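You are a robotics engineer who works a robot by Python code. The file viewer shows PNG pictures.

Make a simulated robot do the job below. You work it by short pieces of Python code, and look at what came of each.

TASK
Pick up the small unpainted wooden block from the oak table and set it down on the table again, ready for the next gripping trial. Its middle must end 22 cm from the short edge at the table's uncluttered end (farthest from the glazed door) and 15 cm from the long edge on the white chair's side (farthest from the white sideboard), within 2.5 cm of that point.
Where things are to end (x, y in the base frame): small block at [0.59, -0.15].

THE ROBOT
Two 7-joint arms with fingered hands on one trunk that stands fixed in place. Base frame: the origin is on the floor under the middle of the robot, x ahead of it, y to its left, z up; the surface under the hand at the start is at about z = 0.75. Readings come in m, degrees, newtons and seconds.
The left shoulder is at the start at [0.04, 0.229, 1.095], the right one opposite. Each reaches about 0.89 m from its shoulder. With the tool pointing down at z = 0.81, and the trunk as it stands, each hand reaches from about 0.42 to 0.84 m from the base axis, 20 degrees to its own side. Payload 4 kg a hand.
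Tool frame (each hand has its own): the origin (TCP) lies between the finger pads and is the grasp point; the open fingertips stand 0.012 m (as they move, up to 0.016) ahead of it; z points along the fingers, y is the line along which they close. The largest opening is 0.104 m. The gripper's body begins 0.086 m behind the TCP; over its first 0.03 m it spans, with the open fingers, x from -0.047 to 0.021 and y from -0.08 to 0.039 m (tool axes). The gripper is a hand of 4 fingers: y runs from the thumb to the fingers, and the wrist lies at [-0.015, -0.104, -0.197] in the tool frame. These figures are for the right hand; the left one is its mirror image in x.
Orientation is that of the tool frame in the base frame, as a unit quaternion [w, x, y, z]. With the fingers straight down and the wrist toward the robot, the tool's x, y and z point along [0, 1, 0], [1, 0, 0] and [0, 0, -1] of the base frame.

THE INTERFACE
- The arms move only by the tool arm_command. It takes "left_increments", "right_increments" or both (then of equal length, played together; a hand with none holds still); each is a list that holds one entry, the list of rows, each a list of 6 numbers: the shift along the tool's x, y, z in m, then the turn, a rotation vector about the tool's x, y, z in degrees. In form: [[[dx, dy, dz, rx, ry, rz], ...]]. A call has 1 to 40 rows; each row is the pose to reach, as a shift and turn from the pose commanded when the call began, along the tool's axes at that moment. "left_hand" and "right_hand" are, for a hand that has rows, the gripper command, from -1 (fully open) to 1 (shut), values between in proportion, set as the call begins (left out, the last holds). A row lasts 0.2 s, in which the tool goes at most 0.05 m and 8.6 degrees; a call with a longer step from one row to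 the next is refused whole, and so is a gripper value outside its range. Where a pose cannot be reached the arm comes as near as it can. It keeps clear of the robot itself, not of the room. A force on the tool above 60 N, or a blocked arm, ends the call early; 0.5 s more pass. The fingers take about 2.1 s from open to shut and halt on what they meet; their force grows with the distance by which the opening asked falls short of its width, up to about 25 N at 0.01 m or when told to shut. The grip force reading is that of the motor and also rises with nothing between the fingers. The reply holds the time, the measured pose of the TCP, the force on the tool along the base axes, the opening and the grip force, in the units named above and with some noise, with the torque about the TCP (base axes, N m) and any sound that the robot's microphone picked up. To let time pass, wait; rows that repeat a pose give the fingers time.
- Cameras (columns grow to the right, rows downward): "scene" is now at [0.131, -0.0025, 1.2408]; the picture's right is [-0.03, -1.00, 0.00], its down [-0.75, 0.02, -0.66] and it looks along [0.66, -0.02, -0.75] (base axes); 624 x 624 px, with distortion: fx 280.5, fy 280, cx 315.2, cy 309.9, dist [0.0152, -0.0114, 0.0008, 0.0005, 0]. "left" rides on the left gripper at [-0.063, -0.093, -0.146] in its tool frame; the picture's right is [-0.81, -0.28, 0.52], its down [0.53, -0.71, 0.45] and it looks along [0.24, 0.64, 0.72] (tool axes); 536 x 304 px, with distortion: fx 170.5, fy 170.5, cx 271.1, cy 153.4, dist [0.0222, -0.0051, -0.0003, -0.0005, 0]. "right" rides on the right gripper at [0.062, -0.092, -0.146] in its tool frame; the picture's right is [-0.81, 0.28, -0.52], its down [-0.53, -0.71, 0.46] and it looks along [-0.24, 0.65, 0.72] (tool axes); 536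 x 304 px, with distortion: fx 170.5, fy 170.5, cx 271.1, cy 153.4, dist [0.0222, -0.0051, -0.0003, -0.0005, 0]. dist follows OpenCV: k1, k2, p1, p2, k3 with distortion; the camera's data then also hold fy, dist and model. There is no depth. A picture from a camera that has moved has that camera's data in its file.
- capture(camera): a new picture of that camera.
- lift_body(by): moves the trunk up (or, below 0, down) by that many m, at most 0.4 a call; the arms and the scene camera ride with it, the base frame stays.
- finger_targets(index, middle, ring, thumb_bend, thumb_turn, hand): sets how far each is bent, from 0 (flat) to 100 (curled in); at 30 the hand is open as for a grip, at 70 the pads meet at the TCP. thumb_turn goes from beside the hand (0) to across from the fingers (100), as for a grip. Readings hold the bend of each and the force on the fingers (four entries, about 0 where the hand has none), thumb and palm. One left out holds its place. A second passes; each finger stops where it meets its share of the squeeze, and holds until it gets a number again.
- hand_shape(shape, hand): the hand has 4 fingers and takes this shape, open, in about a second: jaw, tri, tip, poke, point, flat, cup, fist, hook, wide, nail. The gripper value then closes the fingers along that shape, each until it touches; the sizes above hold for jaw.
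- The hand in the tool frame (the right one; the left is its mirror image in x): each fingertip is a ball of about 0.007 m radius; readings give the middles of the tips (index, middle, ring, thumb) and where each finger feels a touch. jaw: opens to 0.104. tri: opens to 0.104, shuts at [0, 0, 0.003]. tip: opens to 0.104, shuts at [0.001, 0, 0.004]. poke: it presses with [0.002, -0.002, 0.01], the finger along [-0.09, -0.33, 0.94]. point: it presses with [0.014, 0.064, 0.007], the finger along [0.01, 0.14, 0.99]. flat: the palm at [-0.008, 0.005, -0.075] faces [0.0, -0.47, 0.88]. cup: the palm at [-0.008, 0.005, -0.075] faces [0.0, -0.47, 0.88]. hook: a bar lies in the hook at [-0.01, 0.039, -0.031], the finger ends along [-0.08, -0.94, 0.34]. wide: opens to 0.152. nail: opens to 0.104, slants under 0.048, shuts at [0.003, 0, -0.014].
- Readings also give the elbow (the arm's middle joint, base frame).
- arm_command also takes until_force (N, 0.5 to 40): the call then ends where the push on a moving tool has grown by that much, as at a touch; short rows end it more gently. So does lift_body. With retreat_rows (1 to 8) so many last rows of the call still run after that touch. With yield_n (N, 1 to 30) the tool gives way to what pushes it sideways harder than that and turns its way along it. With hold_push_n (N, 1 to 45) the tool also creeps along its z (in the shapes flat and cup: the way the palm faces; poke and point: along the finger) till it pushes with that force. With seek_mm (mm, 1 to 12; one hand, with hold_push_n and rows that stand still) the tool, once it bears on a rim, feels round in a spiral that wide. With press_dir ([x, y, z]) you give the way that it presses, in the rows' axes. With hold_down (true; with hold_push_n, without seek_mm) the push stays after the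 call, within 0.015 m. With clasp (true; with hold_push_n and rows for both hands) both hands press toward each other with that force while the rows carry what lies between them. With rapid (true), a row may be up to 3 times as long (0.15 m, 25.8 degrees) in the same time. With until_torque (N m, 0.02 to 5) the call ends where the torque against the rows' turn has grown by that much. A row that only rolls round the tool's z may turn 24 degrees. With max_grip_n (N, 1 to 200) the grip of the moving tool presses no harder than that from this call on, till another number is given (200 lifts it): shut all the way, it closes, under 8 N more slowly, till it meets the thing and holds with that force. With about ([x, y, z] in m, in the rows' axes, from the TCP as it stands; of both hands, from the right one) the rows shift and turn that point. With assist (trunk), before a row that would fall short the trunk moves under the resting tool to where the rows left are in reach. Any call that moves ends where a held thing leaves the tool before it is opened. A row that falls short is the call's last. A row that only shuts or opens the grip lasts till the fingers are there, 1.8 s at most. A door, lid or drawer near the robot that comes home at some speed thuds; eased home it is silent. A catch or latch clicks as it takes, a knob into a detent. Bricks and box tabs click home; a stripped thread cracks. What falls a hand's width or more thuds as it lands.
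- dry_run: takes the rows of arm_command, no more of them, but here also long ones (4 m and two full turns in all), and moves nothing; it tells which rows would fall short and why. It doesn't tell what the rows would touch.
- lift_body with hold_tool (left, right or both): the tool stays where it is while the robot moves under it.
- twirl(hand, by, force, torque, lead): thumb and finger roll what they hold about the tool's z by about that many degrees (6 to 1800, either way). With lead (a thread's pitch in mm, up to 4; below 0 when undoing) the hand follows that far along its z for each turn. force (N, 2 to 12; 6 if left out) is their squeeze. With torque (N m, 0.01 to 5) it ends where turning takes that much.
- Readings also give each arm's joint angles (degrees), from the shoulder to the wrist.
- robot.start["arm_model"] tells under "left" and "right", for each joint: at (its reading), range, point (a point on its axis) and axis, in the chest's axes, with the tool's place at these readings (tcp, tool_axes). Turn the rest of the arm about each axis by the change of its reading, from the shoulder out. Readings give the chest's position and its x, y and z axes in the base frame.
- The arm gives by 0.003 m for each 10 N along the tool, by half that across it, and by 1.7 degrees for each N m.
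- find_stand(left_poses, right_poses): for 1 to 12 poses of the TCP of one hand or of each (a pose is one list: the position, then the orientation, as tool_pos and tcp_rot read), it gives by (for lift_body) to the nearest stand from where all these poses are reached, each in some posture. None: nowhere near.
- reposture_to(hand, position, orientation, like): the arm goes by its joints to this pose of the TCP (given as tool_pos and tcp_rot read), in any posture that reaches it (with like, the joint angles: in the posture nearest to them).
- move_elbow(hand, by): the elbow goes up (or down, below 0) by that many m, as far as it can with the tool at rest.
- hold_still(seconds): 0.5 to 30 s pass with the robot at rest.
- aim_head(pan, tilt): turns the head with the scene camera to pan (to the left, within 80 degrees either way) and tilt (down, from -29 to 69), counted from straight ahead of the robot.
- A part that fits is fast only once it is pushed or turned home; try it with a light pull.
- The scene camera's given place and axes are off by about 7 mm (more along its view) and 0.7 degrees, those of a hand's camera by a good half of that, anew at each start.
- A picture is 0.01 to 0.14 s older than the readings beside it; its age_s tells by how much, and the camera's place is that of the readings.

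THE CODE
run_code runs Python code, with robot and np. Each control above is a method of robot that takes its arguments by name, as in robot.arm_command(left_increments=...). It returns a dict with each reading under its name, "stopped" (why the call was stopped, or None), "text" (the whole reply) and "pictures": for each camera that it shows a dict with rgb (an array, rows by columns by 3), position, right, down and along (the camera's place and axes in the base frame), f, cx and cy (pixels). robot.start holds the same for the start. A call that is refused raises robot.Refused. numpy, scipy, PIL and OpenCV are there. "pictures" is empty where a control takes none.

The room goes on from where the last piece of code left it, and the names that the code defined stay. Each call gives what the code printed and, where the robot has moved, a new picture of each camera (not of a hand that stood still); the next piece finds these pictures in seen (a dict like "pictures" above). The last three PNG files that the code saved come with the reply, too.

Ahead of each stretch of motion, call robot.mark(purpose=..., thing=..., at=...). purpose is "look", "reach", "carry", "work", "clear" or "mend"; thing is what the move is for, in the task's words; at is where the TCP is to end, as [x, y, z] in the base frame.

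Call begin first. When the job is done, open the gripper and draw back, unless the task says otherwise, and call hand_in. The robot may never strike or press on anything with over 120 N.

Request:
begin()

```text
The code runs in /workdir/runs/start0.
t: 0.0
left_tool_pos: [0.5033, 0.2087, 1.0305]
left_tcp_rot: [0.0, 0.707, 0.707, 0.001]
left_wrist_force: [-0.9, 0.7, 0.1]
left_ft_torque: [0.03, 0.01, 0.01]
left_gripper_width: 0.1034
left_finger_force: 0.0
left_shape: jaw
left_bend: [30.0, 30.0, 30.0, 30.0, 97.0]
left_finger forces: [0.0, 0.0, 0.1, 0.0, 0.1, 0.1]
left_fingertips: [[-0.006, 0.0579, 0.0025], [0.0105, 0.0593, 0.0042], [0.0273, 0.0601, 0.0006], [-0.0004, -0.0594, 0.002]]
left_joint angles: [74.2, 45.9, -43.2, 122.9, 61.4, -109.7, 56.9]
left_elbow: [0.2909, 0.4648, 1.0473]
right_tool_pos: [0.465, -0.2377, 0.9504]
right_tcp_rot: [0.0, 0.707, 0.707, -0.002]
right_wrist_force: [0.2, -0.1, 0.0]
right_ft_torque: [-0.01, -0.01, 0.0]
right_gripper_width: 0.1035
right_finger_force: 0.0
right_shape: jaw
right_bend: [30.0, 30.0, 30.0, 30.0, 97.0]
right_finger forces: [0.0, 0.1, 0.0, 0.0, 0.1, 0.0]
right_fingertips: [[0.006, 0.0573, 0.0025], [-0.0109, 0.0582, 0.0035], [-0.0276, 0.0592, -0.0001], [0.0006, -0.0586, 0.0029]]
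right_joint angles: [65.0, 60.4, -49.0, 134.6, 59.1, -96.3, 61.8]
right_elbow: [0.2209, -0.5196, 1.0314]
trunk travel left (down, up): [-0.3, 0.207]
chest position: [0.0155, -0.0002, 1.0955]
chest axes: [[0.9999, -0.0002, -0.0135], [0.0002, 1.0, 0.0], [0.0135, 0.0, 0.9999]]
head pan, tilt: [-1.7, 48.0]
at 0 s; pictures: scene, right, left
```

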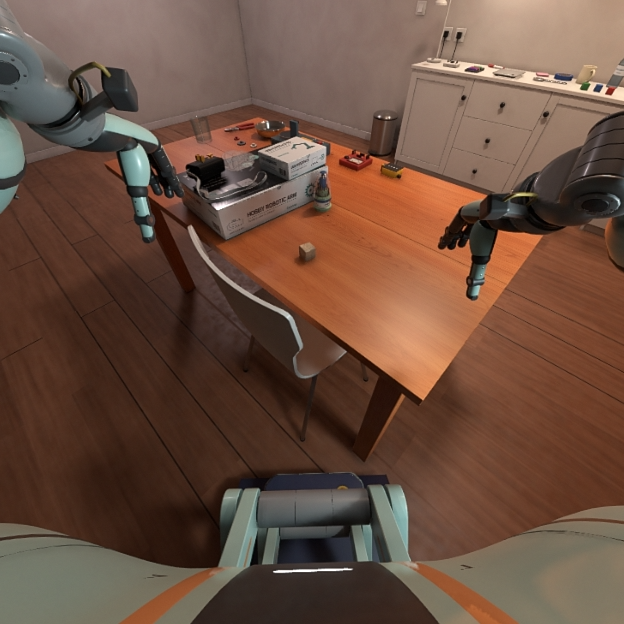

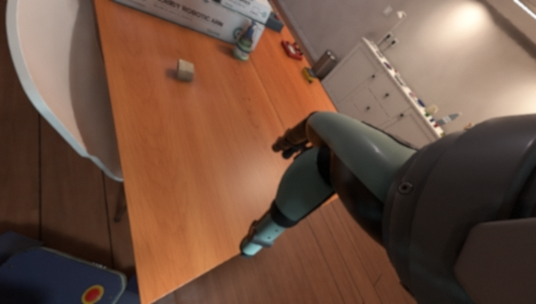

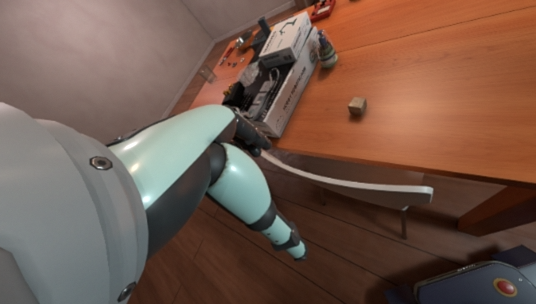

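```python
from PIL import Image
import cv2
print(robot.start.keys())
P=robot.start['pictures']
for k,v in P.items():
    print(k,{a:(b if a!='rgb' else b.shape) for a,b in v.items()})
def crop(p,box,s,name):
    im=Image.fromarray(p['rgb']).crop(box); im=im.resize((im.width*s,im.height*s),Image.BICUBIC); im.save(name)
crop(P['scene'],(280,225,335,280),16,'a.png')
crop(P['right'],(160,45,210,95),16,'b.png')
crop(P['left'],(332,80,382,130),16,'c.png')
```

```text
dict_keys(['stopped', 'text', 't', 'left_tool_pos', 'left_tcp_rot', 'left_wrist_force', 'left_ft_torque', 'left_gripper_width', 'left_finger_force', 'left_shape', 'left_bend', 'left_finger forces', 'left_fingertips', 'left_joint angles', 'left_elbow', 'right_tool_pos', 'right_tcp_rot', 'right_wrist_force', 'right_ft_torque', 'right_gripper_width', 'right_finger_force', 'right_shape', 'right_bend', 'right_finger forces', 'right_fingertips', 'right_joint angles', 'right_elbow', 'trunk travel left (down, up)', 'chest position', 'chest axes', 'head pan, tilt', 'pictures', 'arm_model'])
scene {'position': array([ 0.131 , -0.0025,  1.2408]), 'right': array([-3.040e-02, -9.995e-01,  4.000e-04]), 'down': array([-0.7524,  0.0226, -0.6584]), 'along': array([ 0.6581, -0.0203, -0.7527]), 'f': 280.5, 'cx': 315.2, 'cy': 309.9, 'fy': 280.0, 'dist': array([ 0.0152, -0.0114,  0.0008,  0.0005,  0.    ]), 'model': 'radial', 'age_s': 0.049, 'rgb': (624, 624, 3)}
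right {'position': array([ 0.3741, -0.174 ,  1.0973]), 'right': array([ 0.2749, -0.8099,  0.5183]), 'down': array([-0.7137, -0.533 , -0.4543]), 'along': array([ 0.6442, -0.2451, -0.7245]), 'f': 170.5, 'cx': 271.1, 'cy': 153.4, 'fy': 170.5, 'dist': array([ 0.0222, -0.0051, -0.0003, -0.0005,  0.    ]), 'model': 'radial', 'age_s': 0.031, 'rgb': (304, 536, 3)}
left {'position': array([0.4112, 0.144 , 1.1762]), 'right': array([-0.2749, -0.8086, -0.5203]), 'down': array([-0.7135,  0.5342, -0.4533]), 'along': array([ 0.6444,  0.2466, -0.7238]), 'f': 170.5, 'cx': 271.1, 'cy': 153.4, 'fy': 170.5, 'dist': array([ 0.0222, -0.0051, -0.0003, -0.0005,  0.    ]), 'model': 'radial', 'age_s': 0.036, 'rgb': (304, 536, 3)}
at 0 s; pictures: a.png, b.png, c.png
```

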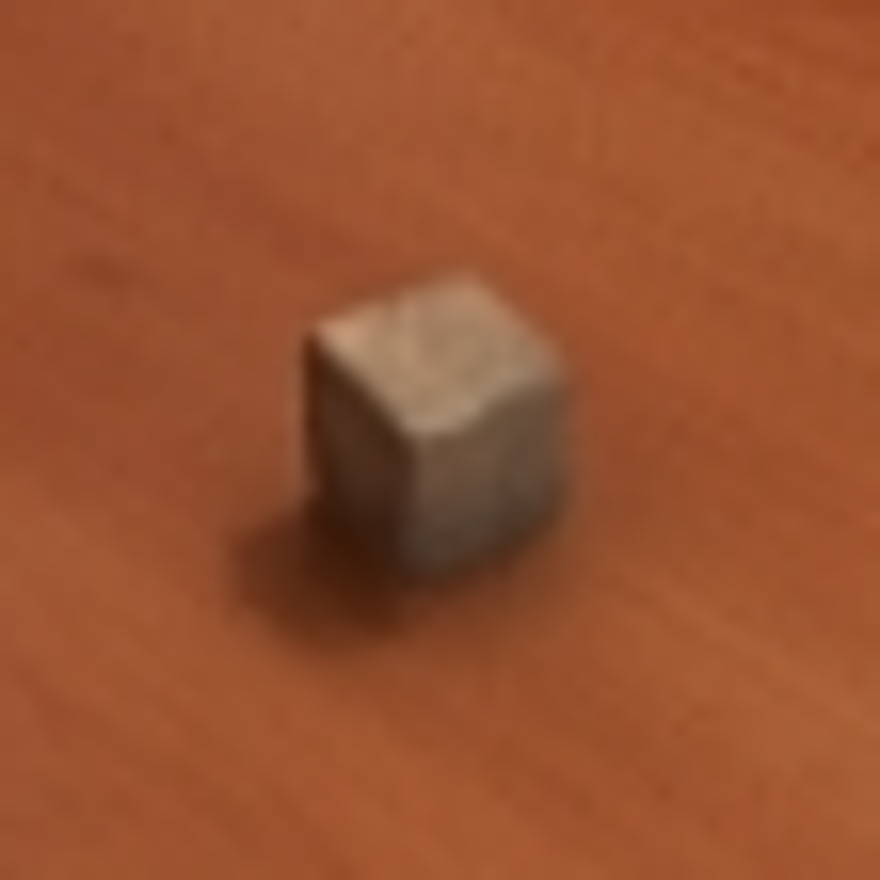

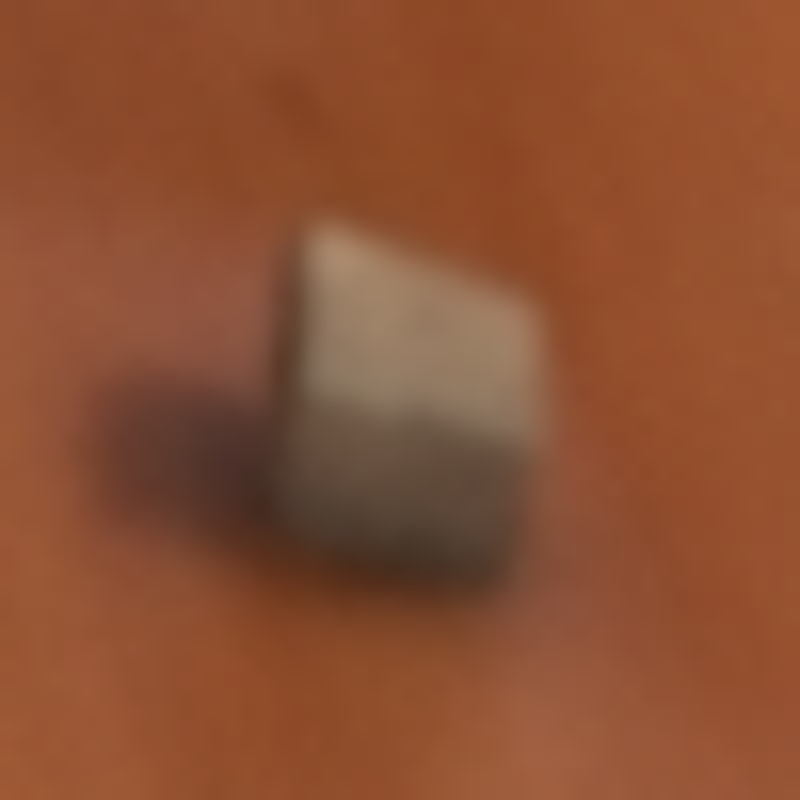

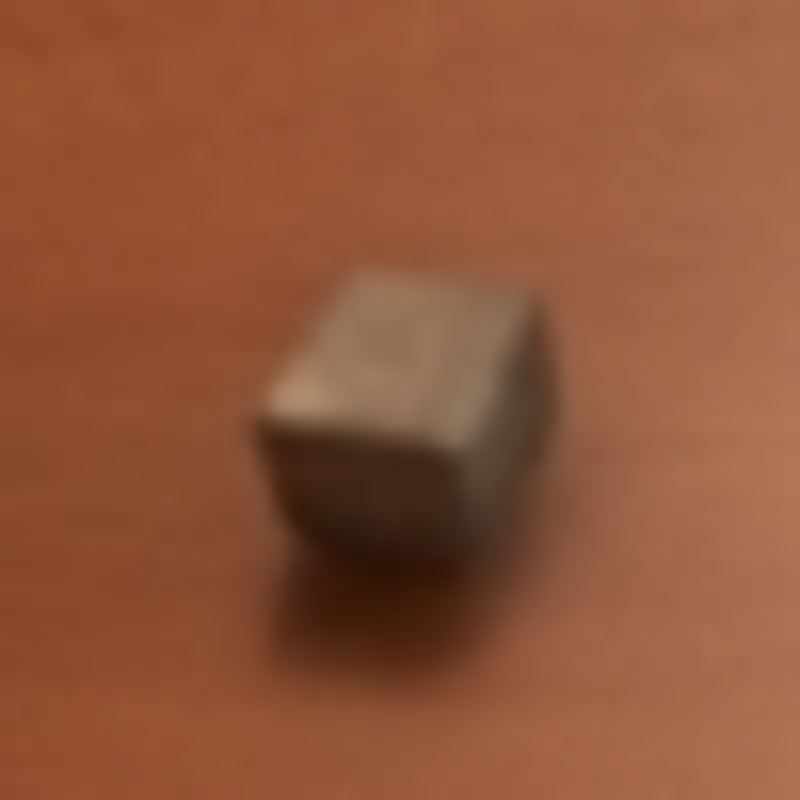

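```python
from scipy.spatial.transform import Rotation as Rot
from scipy.optimize import least_squares
def Kd(p): return np.array([[p['f'],0,p['cx']],[0,p['fy'],p['cy']],[0,0,1]]), np.array(p['dist'])
def ray(p,u,v):
    K,d=Kd(p); x=cv2.undistortPoints(np.array([[[u,v]]],float),K,d)[0,0]
    r=p['right']*x[0]+p['down']*x[1]+p['along']; return r/np.linalg.norm(r)
def onz(p,u,v,z):
    r=ray(p,u,v); return p['position']+r*(z-p['position'][2])/r[2]
def proj(p,X):
    K,d=Kd(p); X=np.atleast_2d(X)-p['position']; C=np.c_[X@p['right'],X@p['down'],X@p['along']]
    return cv2.projectPoints(C,np.zeros(3),np.zeros(3),K,d)[0][:,0]
def tri(obs):
    A=np.zeros((3,3));b=np.zeros(3)
    for p,u,v in obs:
        r=ray(p,u,v);M=np.eye(3)-np.outer(r,r);A+=M;b+=M@p['position']
    X=np.linalg.solve(A,b); return X,[np.round(proj(p,X)[0]-[u,v],1) for p,u,v in obs]
off={'scene':(280,225),'right':(160,45),'left':(332,80)}
def uv(c,x,y): return (P[c],off[c][0]+x/16-.5,off[c][1]+y/16-.5)
pts={'N':dict(scene=(420,432),right=(303,400),left=(465,445)),
'L':dict(scene=(312,335),right=(312,215),left=(260,415)),
'F':dict(scene=(468,275),right=(540,305),left=(360,268)),
'R':dict(scene=(565,378),right=(540,445),left=(535,290)),
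'Nb':dict(scene=(415,585),right=(275,530),left=(465,570))}
for k,d in pts.items():
    print(k,tri([uv(c,*d[c]) for c in d]), tri([uv(c,*d[c]) for c in ('right','left')])[0])
for k,d in pts.items():
    print(k,[onz(*uv(c,*d[c]),0.75 if k=='Nb' else 0.78).round(4) for c in d])
print('corner',tri([(P['scene'],423,401),(P['right'],141,305)]))
for u,v in [(423,401),(545,236),(300,316),(200,237),(105,163)]: print(onz(P['scene'],u,v,.75))
crop(P['scene'],(150,120,560,470),3,'a.png')
crop(P['right'],(0,0,536,304),2,'b.png')
crop(P['left'],(0,0,536,304),2,'c.png')
```

```text
N (array([0.71252066, 0.00406589, 0.79413818]), [array([-0.1,  2.6]), array([ 1.5, -3.1]), array([0.7, 0.2])]) [0.7138426  0.00440075 0.78798728]
L (array([0.74073677, 0.02207057, 0.79567512]), [array([-0.3,  1.6]), array([ 1.1, -1.8]), array([0.5, 0.1])]) [0.7416458  0.02274079 0.79189957]
F (array([ 0.75582217, -0.00463365,  0.79559662]), [array([0.1, 1.8]), array([ 1. , -2.1]), array([0.3, 0.2])]) [ 0.75672413 -0.00463356  0.79157147]
R (array([ 0.73220912, -0.01982061,  0.79288086]), [array([-0. ,  1.5]), array([ 1.1, -2. ]), array([0.4, 0.5])]) [ 0.73293472 -0.01977544  0.78943627]
Nb (array([0.71502669, 0.00675037, 0.76342572]), [array([-0.5,  1.8]), array([ 1.2, -1.9]), array([ 0.7, -0.1])]) [0.7162651  0.00768773 0.7584358 ]
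N [array([0.742, 0.004, 0.78 ]), array([0.7165, 0.0083, 0.78  ]), array([ 7.254e-01, -4.000e-04,  7.800e-01])]
L [array([0.7695, 0.0222, 0.78  ]), array([0.7517, 0.0298, 0.78  ]), array([0.7555, 0.0177, 0.78  ])]
F [array([ 0.786 , -0.0047,  0.78  ]), array([0.7663, 0.0013, 0.78  ]), array([ 0.7712, -0.0107,  0.78  ])]
R [array([ 0.7561, -0.0206,  0.78  ]), array([ 0.7388, -0.0154,  0.78  ]), array([ 0.7452, -0.0256,  0.78  ])]
Nb [array([0.7391, 0.0056, 0.75  ]), array([0.7209, 0.0119, 0.75  ]), array([0.7259, 0.0037, 0.75  ])]
corner (array([ 0.33236769, -0.19850862,  0.75940592]), [array([-0.7, -0.3]), array([0.4, 0.9])])
[ 0.33569704 -0.2034628   0.75      ]
[ 0.83546937 -0.71461936  0.75      ]
[0.54264836 0.01948122 0.75      ]
[0.86184668 0.32113303 0.75      ]
[1.42322183 0.8570252  0.75      ]
at 0 s; pictures: a.png, b.png, c.png
```

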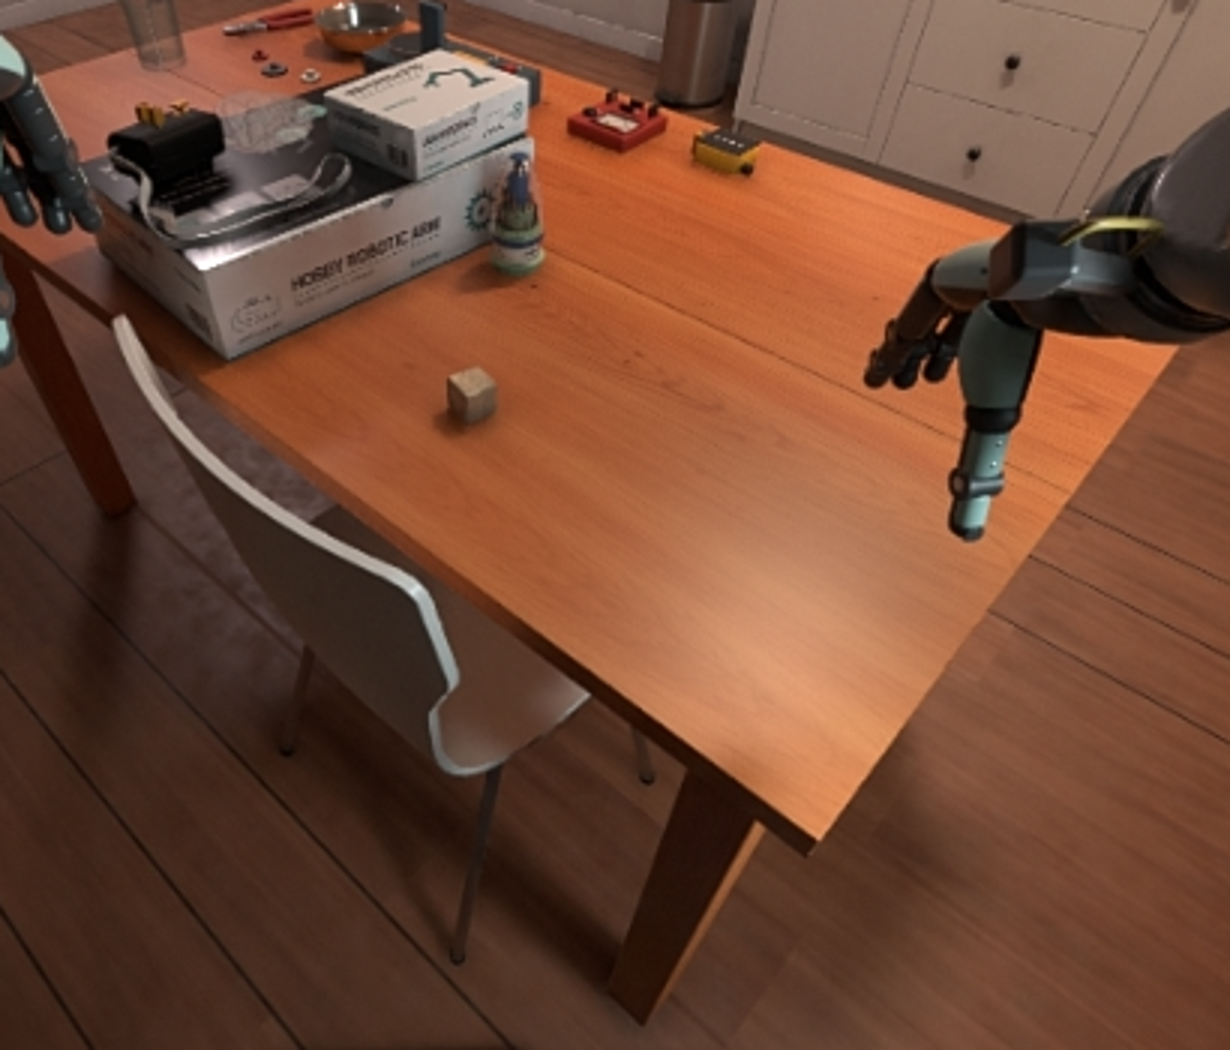

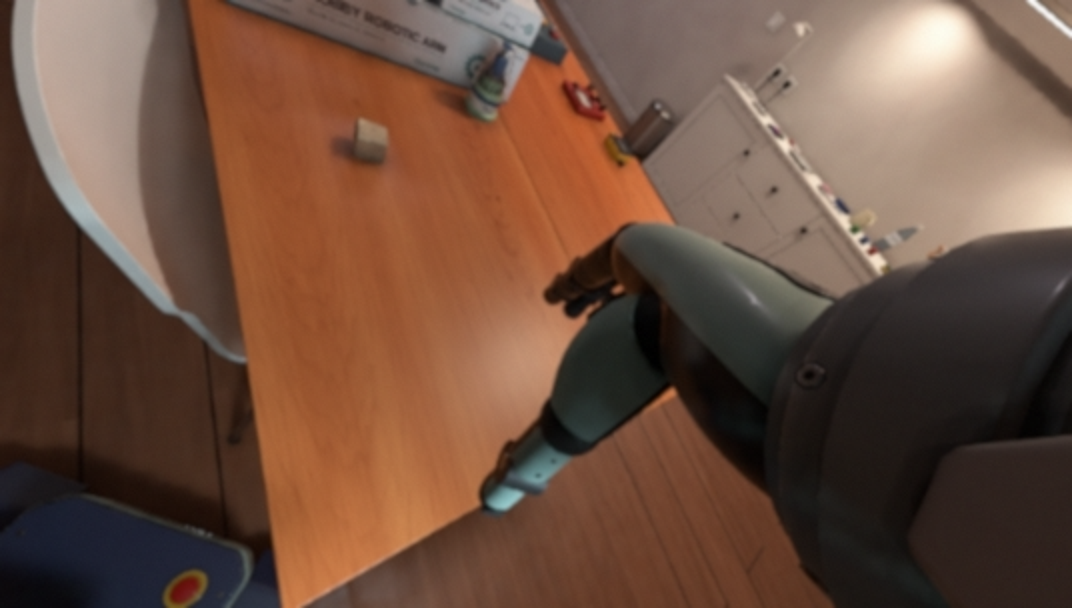

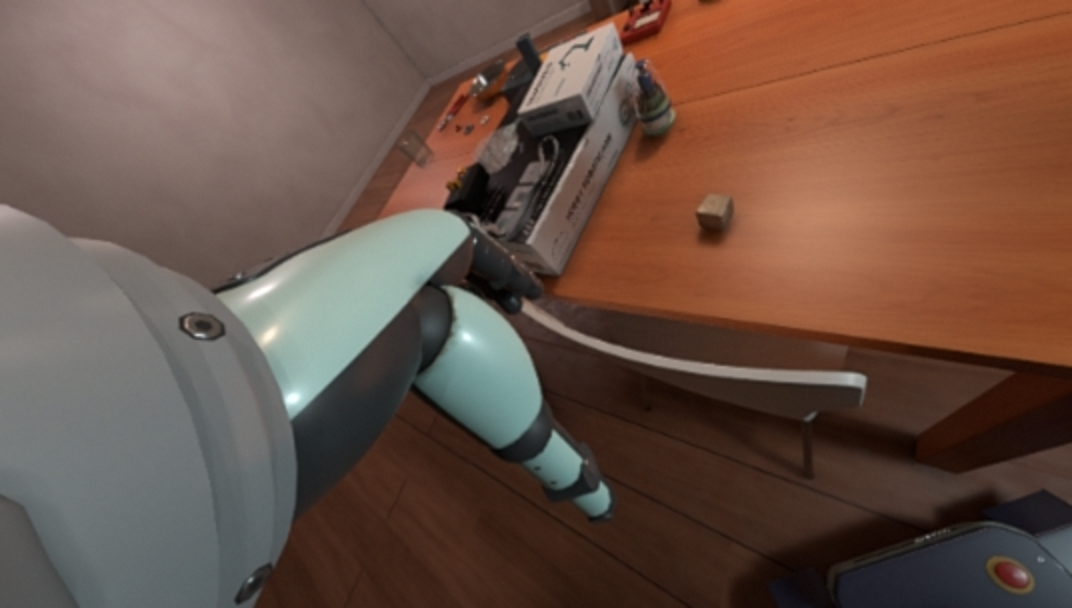

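```python
def q2R(q): return Rot.from_quat([q[1],q[2],q[3],q[0]])
R0=Rot.from_matrix(np.array([[0,1,0],[1,0,0],[0,0,-1]],float).T)
def down(yaw): return Rot.from_euler('z',yaw,degrees=True)*R0
cmd=[np.array(robot.start['right_tool_pos']),q2R(robot.start['right_tcp_rot'])]
def rows_of(poses,c=None):
    p0,r0=c or cmd
    return [[*map(float,r0.inv().apply(p-p0)),*map(float,np.degrees((r0.inv()*r).as_rotvec()))] for p,r in poses]
def bez(ctrl,r1,n,c=None):
    from math import comb
    p0,r0=c or cmd
    C=[p0]+[np.array(x,float) for x in ctrl]; m=len(C)-1
    rv=(r0.inv()*r1).as_rotvec(); out=[]
    for i in range(1,n+1):
        t=i/n; s=t*t*(3-2*t)
        out.append((sum(comb(m,k)*s**k*(1-s)**(m-k)*C[k] for k in range(m+1)), r0*Rot.from_rotvec(rv*s)))
    return out
def steps(poses,c=None):
    p=np.array([(c or cmd)[0]]+[x for x,_ in poses]); return np.linalg.norm(np.diff(p,axis=0),axis=1).round(3)
path=bez([[0.70,-0.03,0.95],[0.735,0.0,0.845]],down(34),16)
print(steps(path))
allp=path+[(np.array([0.735,0,0.772]),down(34)),(np.array([0.70,-0.04,0.83]),down(34)),(np.array([0.59,-0.15,0.82]),down(34)),(np.array([0.59,-0.15,0.772]),down(34)),(np.array([0.56,-0.18,0.92]),down(34))]
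print(robot.dry_run(right_increments=[rows_of(allp)])['text'])
# chair back top corner near the robot
print(tri([(P['scene'],150+415/3,120+580/3),(P['left'],862/2,376/2),(P['right'],170/2,305/2)]))
```

```text
[0.007 0.019 0.029 0.036 0.04  0.041 0.04  0.037 0.033 0.029 0.024 0.02
 0.016 0.012 0.007 0.003]
every row is in reach
right fingertips at the last pose, as now bent (base frame): [[0.604, -0.142, 0.917], [0.614, -0.155, 0.916], [0.623, -0.17, 0.92], [0.51, -0.212, 0.918]]
(array([0.48810711, 0.01836398, 0.77867944]), [array([11.5, 13.9]), array([ 2.3, -1.8]), array([-10.1, -25.7])])
at 0 s; pictures: scene
```

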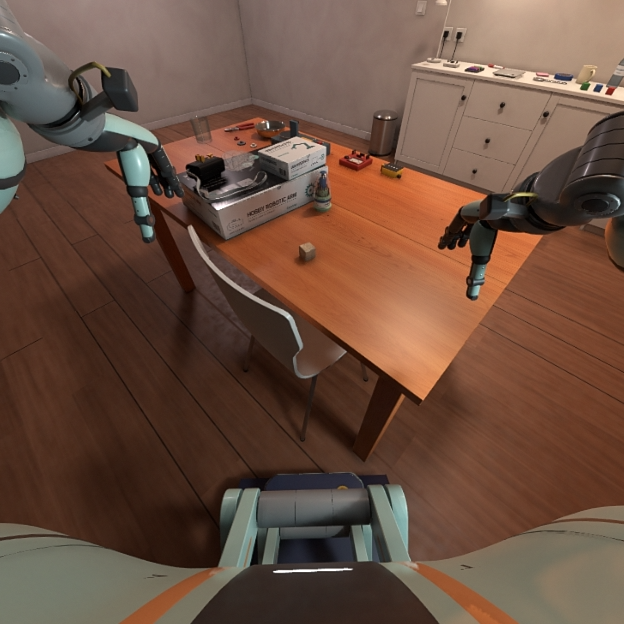

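```python
def go(poses,**kw):
    r=robot.arm_command(right_increments=[rows_of(poses)],**kw)
    if r['stopped']: cmd[0]=np.array(r['right_tool_pos']); cmd[1]=q2R(r['right_tcp_rot'])
    else: cmd[0],cmd[1]=poses[-1]
    print(r['text']); return r
robot.mark(purpose='reach',thing='small wooden block',at=[0.735,0.0,0.845])
r1=go(path,right_hand=-0.45)
```

```text
t: 4.5
left_tool_pos: [0.5043, 0.21, 1.0298]
left_tcp_rot: [-0.002, 0.707, 0.707, 0.001]
left_wrist_force: [-0.4, -0.3, 0.0]
left_ft_torque: [-0.02, 0.0, -0.01]
left_gripper_width: 0.1034
left_finger_force: 0.0
left_shape: jaw
left_bend: [30.0, 30.0, 30.0, 30.0, 97.0]
left_finger forces: [0.0, 0.0, 0.0, 0.0, 0.0, 0.0]
left_fingertips: [[-0.006, 0.0579, 0.0025], [0.0105, 0.0593, 0.0042], [0.0273, 0.0601, 0.0006], [-0.0004, -0.0594, 0.002]]
left_joint angles: [74.2, 45.9, -43.2, 122.9, 61.4, -109.8, 56.9]
left_elbow: [0.2909, 0.4648, 1.0473]
right_tool_pos: [0.7345, 0.0006, 0.8458]
right_tcp_rot: [0.0, 0.47, 0.883, 0.0]
right_wrist_force: [0.3, 0.1, -0.5]
right_ft_torque: [0.0, -0.02, 0.0]
right_gripper_width: 0.0771
right_finger_force: 0.1
right_shape: jaw
right_bend: [41.0, 41.0, 41.0, 40.0, 99.0]
right_finger forces: [0.0, 0.1, 0.1, 0.1, 0.0, 0.0]
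right_fingertips: [[0.0059, 0.0437, 0.0045], [-0.0104, 0.0452, 0.0046], [-0.0274, 0.0453, 0.0001], [0.0003, -0.0459, 0.0037]]
right_joint angles: [74.2, 6.2, -60.9, 50.3, 57.4, -62.0, 3.6]
right_elbow: [0.3763, -0.2399, 1.0142]
right joints allow a turn about the tool's z of: [70.0, -20.0]
trunk travel left (down, up): [-0.3, 0.207]
chest position: [0.0151, 0.0003, 1.0937]
chest axes: [[0.9999, -0.0001, -0.0138], [0.0001, 1.0, -0.0001], [0.0138, 0.0001, 0.9999]]
head pan, tilt: [-1.7, 48.0]
at 4 s; pictures: scene, right
```

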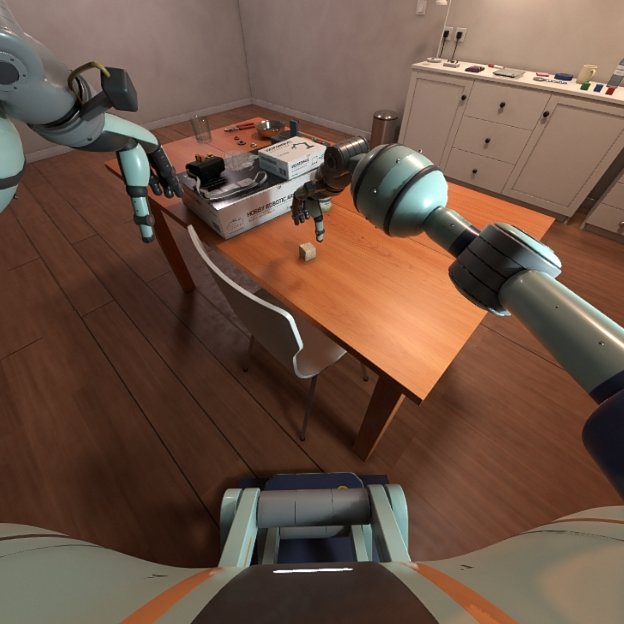

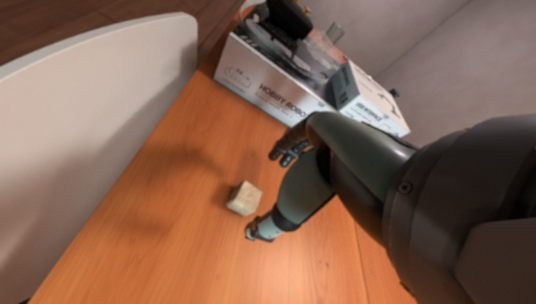

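```python
S1=dict(seen)
S1['left']=robot.capture(camera='left')['pictures']['left']
crop(S1['right'],(215,170,275,230),14,'a.png')
crop(S1['scene'],(280,190,340,270),12,'b.png')
crop(S1['left'],(332,50,412,130),11,'c.png')
for k,d in pts.items():
    X=tri([uv(c,*d[c]) for c in ('right','left')])[0]
    print(k,(proj(S1['right'],X)[0]+.5-[215,170])*14)
tips=np.array(r1['right_tool_pos'])+q2R(r1['right_tcp_rot']).apply(np.array(r1['right_fingertips']))
print((proj(S1['scene'],tips)+.5-[280,190])*12,(proj(S1['left'],tips)+.5-[332,50])*11, proj(S1['right'],tips))
```

```text
N [259.33659486 492.1543395 ]
L [424.34654968 166.42290356]
F [681.68821829 348.02033035]
R [568.54485384 621.1023074 ]
Nb [154.62175776 523.0622325 ]
[[185.73811266 435.27896304]
 [245.55687631 408.06752821]
 [309.95915118 364.14883419]
 [453.83248071 625.20030143]] [[ 52.53603437 441.57595138]
 [ 78.67124408 387.16694724]
 [107.21326966 316.25885872]
 [481.35264208 434.06704139]] [[274.63461298 154.44001227]
 [285.27139114 160.49311337]
 [297.90996787 165.94373267]
 [253.95457761 228.84559241]]
at 4 s; pictures: a.png, b.png, c.png
```

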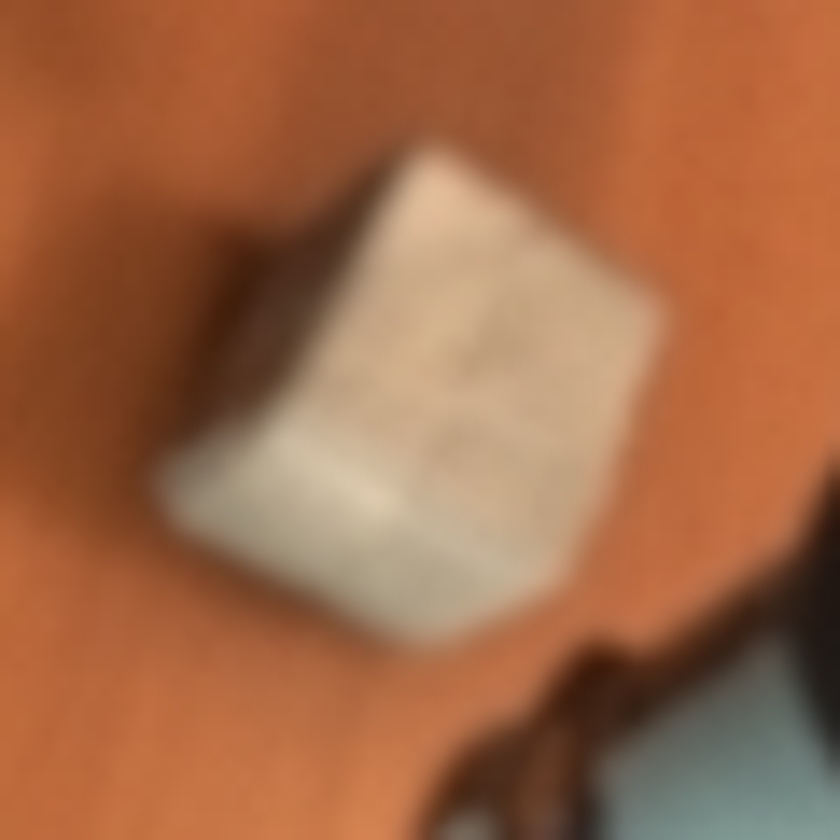

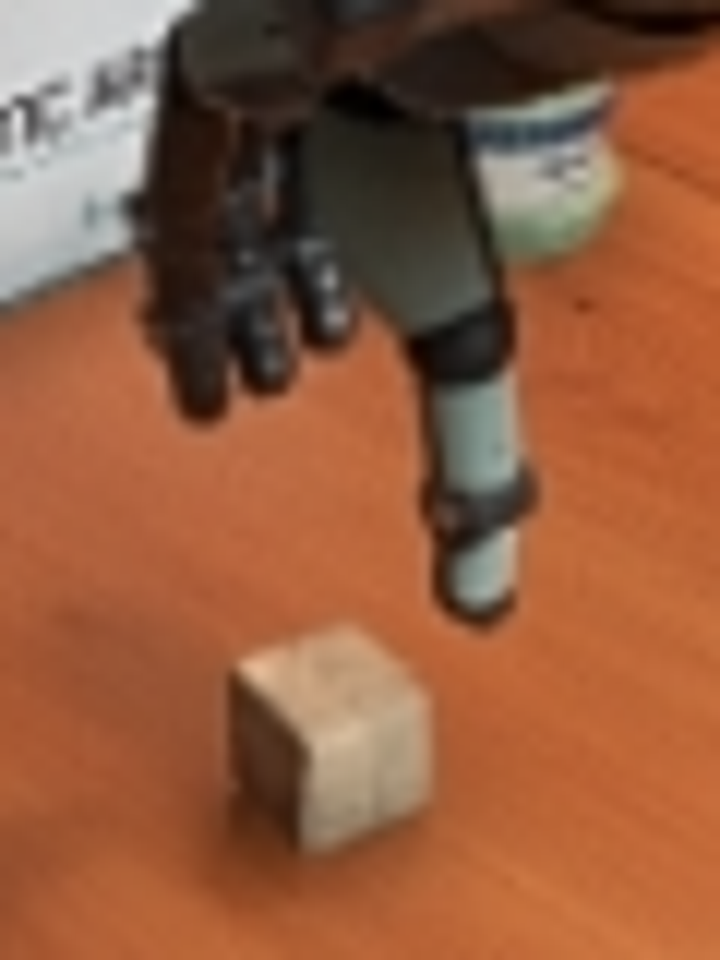

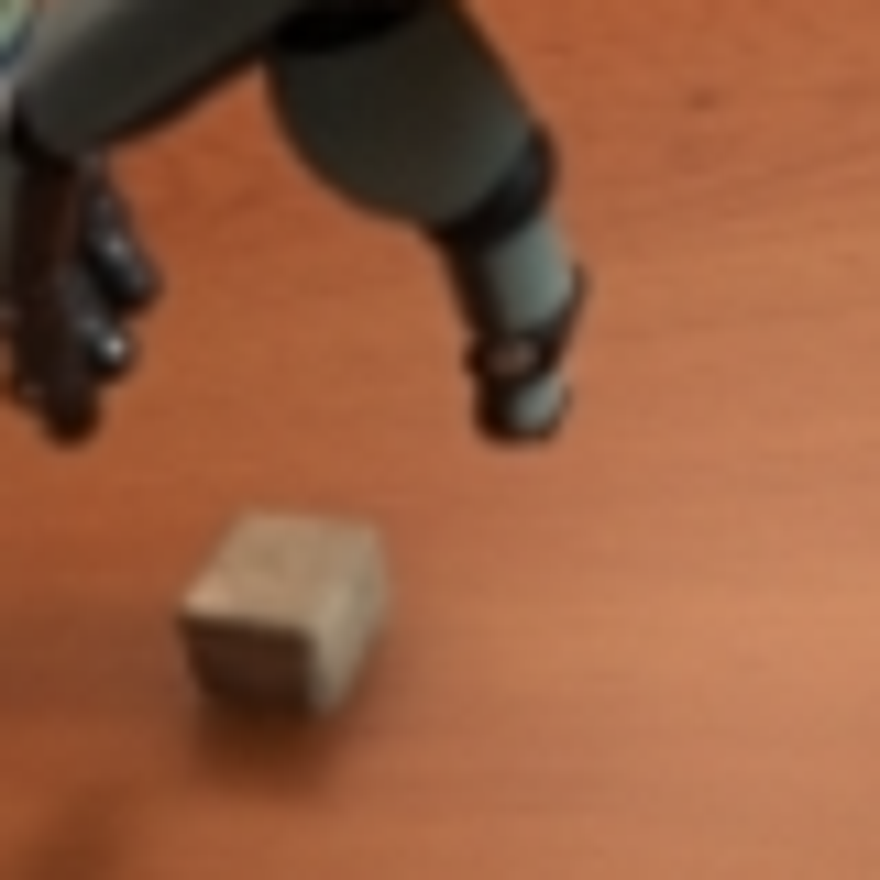

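```python
def corners(b):
    x,y,z,yaw,w,l,h=b; a=np.array([np.cos(yaw),np.sin(yaw),0]);n=np.array([-a[1],a[0],0]);c=np.array([x,y,z]);o={}
    for k,(i,j) in dict(N=(-1,1),L=(1,1),F=(1,-1),R=(-1,-1)).items():
        o[k+'b']=c+i*a*l/2+j*n*w/2;o[k]=o[k+'b']+[0,0,h]
    return o
obs=[]
for k,d in pts.items():
    for c in d:
        p,u,v=uv(c,*d[c]);obs.append((c,p,k,u,v,0.7))
def add(c,p,o,s,dd,sig):
    for k,(x,y) in dd.items(): obs.append((c,p,k,o[0]+x/s-.5,o[1]+y/s-.5,sig))
add('right',S1['right'],(215,170),14,dict(L=(428,135),F=(675,308),R=(565,585),N=(272,432),Nb=(143,497),Rb=(425,662)),0.6)
add('scene',S1['scene'],(280,190),12,dict(L=(232,668),F=(352,622),R=(432,698),N=(310,742),Nb=(305,855),Rb=(432,797)),0.6)
add('left',S1['left'],(332,50),11,dict(L=(180,610),F=(250,510),R=(378,522),N=(315,630),Nb=(322,715)),0.6)
add('scene',S1['scene'],(280,190),12,{0:(200,395),1:(268,368),2:(328,322),3:(476,595)},0.6)
add('left',S1['left'],(332,50),11,{0:(72,415),1:(105,355),2:(133,283),3:(518,410)},0.6)
ci={'scene':0,'right':1,'left':2}
def fix(p,e):
    M=np.c_[p['right'],p['down'],p['along']];M2=M@Rot.from_rotvec(e[3:]).as_matrix()
    q=dict(p);q['position']=p['position']+M@e[:3];q['right'],q['down'],q['along']=M2.T;return q
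sg=np.array([[.005]*3+[.009]*3,[.003]*3+[.005]*3,[.003]*3+[.005]*3])
def res(x):
    C=corners(x[:7]);E=x[7:25].reshape(3,6);r=[]
    for c,p,k,u,v,s in obs:
        X=C[k] if isinstance(k,str) else tips[k]+x[25:28]
        r+=list((proj(fix(p,E[ci[c]]),X)[0]-[u,v])/s)
    return np.r_[r,(E/sg).ravel(),x[25:28]/.001]
sol=least_squares(res,np.r_[.735,0,.755,.6,.03,.03,.03,np.zeros(21)],x_scale=.01)
sd=np.sqrt(np.diag(np.linalg.inv(sol.jac.T@sol.jac)))
print(sol.x[:7].round(4),np.degrees(sol.x[3]),sd[:7].round(4));print(sol.x[7:25].reshape(3,6).round(4),sol.x[25:]);print(sol.fun.round(1))
E=sol.x[7:25].reshape(3,6)
im=np.array(Image.fromarray(S1['right']['rgb']).crop((215,130,325,250)).resize((880,960),Image.BICUBIC))
for pp,col in ((S1['right'],(255,0,0)),(fix(S1['right'],E[1]),(0,255,0))):
    for u in (proj(pp,tips)+.5-[215,130])*8: cv2.circle(im,tuple(int(a) for a in u),4,col,-1)
Image.fromarray(im).save('a.png')
```

```text
[0.7433 0.0046 0.7539 0.5458 0.032  0.0324 0.0308] 31.274484530918713 [0.0025 0.0012 0.0027 0.0123 0.0006 0.0007 0.001 ]
[[-0.0017  0.0016 -0.0006 -0.009  -0.0029 -0.001 ]
 [ 0.001  -0.0006 -0.0004  0.0027  0.0018  0.0024]
 [-0.002   0.0022  0.003  -0.0054 -0.0025 -0.0021]] [-0.00026571 -0.00031127  0.00014324]
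[-1.   0.4  0.  -2.6 -1.2  0.1 -0.5  0.  -0.1  1.  -0.   0.2  0.1 -0.2
  0.   0.1 -0.6  0.1  0.8 -0.6  0.1  0.3  1.3 -0.  -0.1 -0.   0.3  0.4
  1.2 -0.6 -1.1  0.6  0.2 -0.3 -0.8  1.1 -0.2 -1.3  1.9  0.7 -0.1 -0.4
 -0.2  0.   0.1 -0.1 -0.2 -0.4 -0.4  0.3  0.8  0.1 -0.2  1.3 -0.2  0.1
 -0.9 -0.2  0.1  0.1 -0.5  0.1  1.1 -0.6  0.8  0.1 -0.3  0.1  0.3  0.3
 -0.2 -1.2  0.7  0.1 -0.3  0.8 -0.1  0.8 -0.6 -0.6 -0.3  0.3 -0.1 -1.
 -0.3 -0.1  0.3 -0.2 -0.1  0.5  0.4  0.5 -0.7  0.7  1.  -1.1 -0.5 -0.4
 -0.3 -0.3  0.1]
at 4 s; pictures: a.png
```

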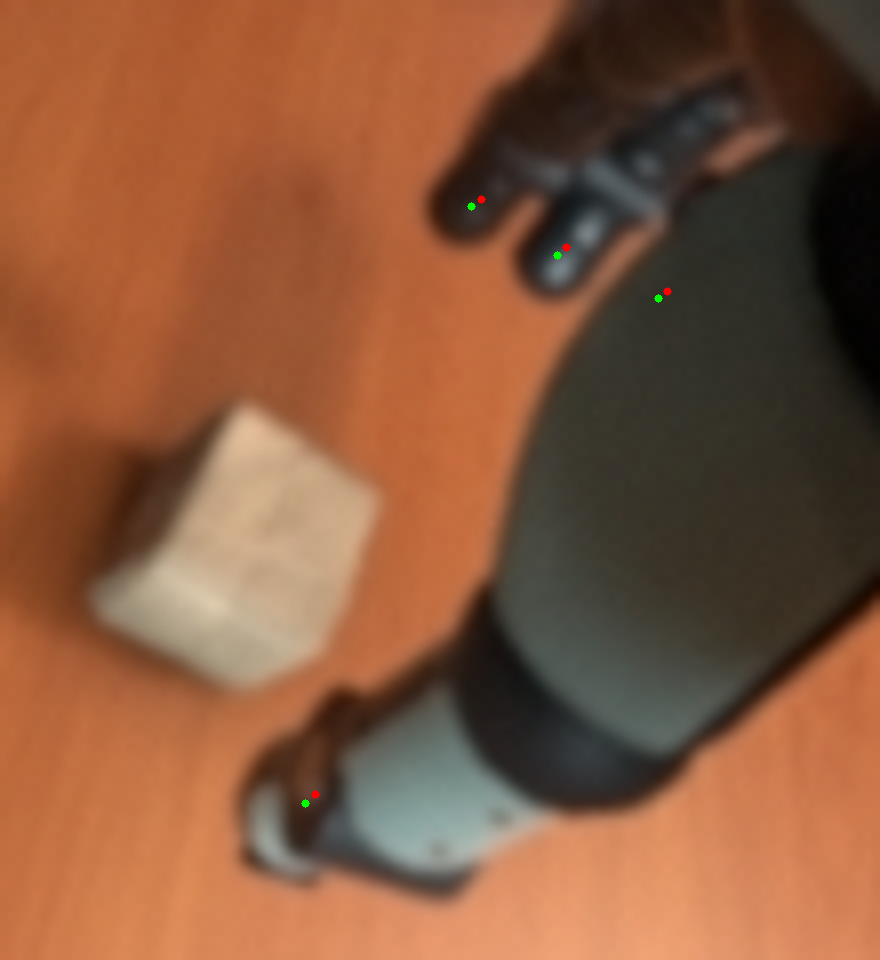

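```python
G=np.array([0.7424,0.0060,0.7725])
robot.mark(purpose='reach',thing='small wooden block',at=list(map(float,G)))
r2=go(bez([[G[0],G[1],0.825],G],down(31.3),7))
if not r2['stopped'] and abs(r2['right_wrist_force'][2])<3:
    r3=go([(cmd[0],cmd[1])],right_hand=1,max_grip_n=12)
```

```text
t: 6.3
left_tool_pos: [0.5043, 0.2099, 1.0295]
left_tcp_rot: [-0.002, 0.707, 0.707, 0.001]
left_wrist_force: [0.6, -0.5, 0.4]
left_ft_torque: [0.05, 0.01, 0.01]
left_gripper_width: 0.1034
left_finger_force: 0.0
left_shape: jaw
left_bend: [30.0, 30.0, 30.0, 30.0, 97.0]
left_finger forces: [0.0, 0.1, 0.1, 0.0, 0.0, 0.0]
left_fingertips: [[-0.006, 0.0579, 0.0025], [0.0105, 0.0593, 0.0042], [0.0273, 0.0601, 0.0006], [-0.0004, -0.0594, 0.002]]
left_joint angles: [73.9, 46.0, -43.2, 123.1, 61.3, -109.6, 56.9]
left_elbow: [0.2909, 0.4648, 1.0473]
right_tool_pos: [0.742, 0.0064, 0.7735]
right_tcp_rot: [-0.002, 0.489, 0.872, -0.002]
right_wrist_force: [0.3, 0.0, 0.0]
right_ft_torque: [0.01, -0.03, 0.01]
right_gripper_width: 0.0771
right_finger_force: 0.1
right_shape: jaw
right_bend: [41.0, 41.0, 41.0, 40.0, 99.0]
right_finger forces: [0.0, 0.1, 0.0, 0.0, 0.0, 0.0]
right_fingertips: [[0.0059, 0.0437, 0.0045], [-0.0104, 0.0452, 0.0046], [-0.0274, 0.0453, 0.0001], [0.0003, -0.0459, 0.0037]]
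right_joint angles: [71.0, 1.8, -64.7, 39.5, 57.4, -52.8, 2.5]
right_elbow: [0.3713, -0.2125, 0.9958]
right joints allow a turn about the tool's z of: [50.0, 0.0]
trunk travel left (down, up): [-0.3, 0.207]
chest position: [0.0157, 0.0005, 1.0941]
chest axes: [[0.9999, -0.0001, -0.0138], [0.0001, 1.0, -0.0001], [0.0138, 0.0001, 0.9999]]
head pan, tilt: [-1.7, 48.0]
t: 8.6
left_tool_pos: [0.5043, 0.2099, 1.0298]
left_tcp_rot: [-0.002, 0.707, 0.707, 0.001]
left_wrist_force: [-0.1, -0.2, -0.2]
left_mean force: [-0.09, -0.02, 0.18]
left_ft_torque: [-0.01, 0.01, -0.03]
left_gripper_width: 0.1034
left_finger_force: 0.0
left_shape: jaw
left_bend: [30.0, 30.0, 30.0, 30.0, 97.0]
left_finger forces: [0.1, 0.0, 0.0, 0.0, 0.0, 0.0]
left_fingertips: [[-0.006, 0.0579, 0.0025], [0.0105, 0.0593, 0.0042], [0.0273, 0.0601, 0.0006], [-0.0004, -0.0594, 0.002]]
left_joint angles: [74.0, 46.0, -43.2, 123.0, 61.3, -109.6, 56.9]
left_elbow: [0.2909, 0.4648, 1.0473]
right_tool_pos: [0.7419, 0.0067, 0.7738]
right_tcp_rot: [-0.002, 0.489, 0.872, -0.002]
right_wrist_force: [0.3, -0.3, 0.4]
right_mean force: [-0.14, -0.11, 0.03]
right_ft_torque: [0.06, 0.0, -0.01]
right_gripper_width: 0.0275
right_finger_force: 11.5
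right_shape: jaw
right_bend: [59.0, 60.0, 65.0, 57.0, 100.0]
right_finger forces: [5.2, 3.0, 0.0, 0.1, 8.5, 0.0]
right_fingertips: [[0.0066, 0.0201, 0.0042], [-0.0107, 0.02, 0.0039], [-0.0273, 0.0135, 0.0001], [0.0001, -0.0256, 0.0027]]
right_touch: [[0.0065, 0.0148, 0.004], [-0.011, 0.0151, 0.004], -, [-0.0004, -0.0211, 0.0033]]
right_joint angles: [71.0, 1.8, -64.7, 39.5, 57.4, -52.8, 2.6]
right_elbow: [0.3713, -0.2125, 0.9958]
right joints allow a turn about the tool's z of: [50.0, 0.0]
trunk travel left (down, up): [-0.3, 0.207]
chest position: [0.0156, 0.0004, 1.0941]
chest axes: [[0.9999, 0.0, -0.0137], [0.0, 1.0, 0.0], [0.0137, 0.0, 0.9999]]
head pan, tilt: [-1.7, 48.0]
at 9 s; pictures: scene, right
```

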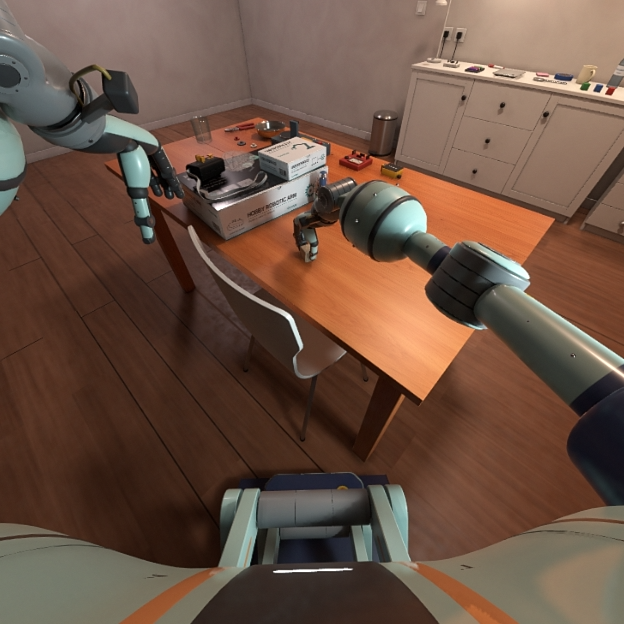

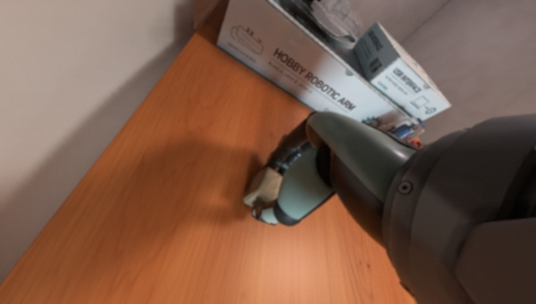

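```python
from scipy.ndimage import map_coordinates
def edge(p,a,b,z=0.754,n=40,w=4):
    g=p['rgb'][...,0].astype(float);a=np.array(a,float);b=np.array(b,float);d=(b-a)/np.linalg.norm(b-a);nn=np.array([-d[1],d[0]]);o=[]
    s=np.arange(-w,w+.01,.1)
    for t in np.linspace(0,1,n):
        c=a+(b-a)*t;q=c+s[:,None]*nn;v=map_coordinates(g,[q[:,1],q[:,0]],order=3);i=np.argmax(abs(np.gradient(v)));o.append(onz(p,*q[i],z)[:2])
    o=np.array(o);m=o.mean(0);d=np.linalg.svd(o-m)[2][0];d*=np.sign(d[0]);return m,d,np.std((o-m)@[-d[1],d[0]])
ps=fix(S1['scene'],E[0])
ml,dl,e1=edge(ps,(415,394),(280,298));ms,ds,e2=edge(ps,(427,395),(483,318))
t=np.linalg.solve(np.c_[dl,-ds],ms-ml);corner=ml+dl*t[0]
goal=corner+0.22*dl+0.15*ds
print(corner,np.degrees(np.arctan2(dl[1],dl[0])),np.degrees(np.arctan2(ds[1],ds[0])),e1,e2,goal)
boff=down(31.3).apply([-0.002,-0.003,0]);print(boff)
T=np.array([0.592,-0.150,0.7725])-boff
cp=bez([G+[0,0,0.10],T+[0,0,0.10],T+[0,0,0.010]],down(31.3),16)
print(steps(cp),[round(p[2],3) for p,_ in cp])
print(robot.dry_run(right_increments=[rows_of(cp+[(T-[0,0,.005],down(31.3))])])['text'])
crop(seen['right'],(215,130,325,250),8,'a.png')
```

```text
[ 0.32954762 -0.19786907] 45.03409955206218 -45.077570677239486 0.002298866110320677 0.00011132223346179818 [ 0.59094082 -0.14842255]
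[-0.00152434 -0.00326747  0.        ]
[0.003 0.009 0.013 0.017 0.021 0.024 0.028 0.03  0.03  0.027 0.024 0.02
 0.016 0.012 0.008 0.003] [np.float64(0.776), np.float64(0.785), np.float64(0.798), np.float64(0.812), np.float64(0.826), np.float64(0.838), np.float64(0.846), np.float64(0.849), np.float64(0.847), np.float64(0.841), np.float64(0.83), np.float64(0.818), np.float64(0.805), np.float64(0.794), np.float64(0.785), np.float64(0.782)]
every row is in reach
right fingertips at the last pose, as now bent (base frame): [[0.607, -0.13, 0.764], [0.616, -0.145, 0.764], [0.619, -0.162, 0.768], [0.571, -0.159, 0.765]]
at 9 s; pictures: scene, a.png
```

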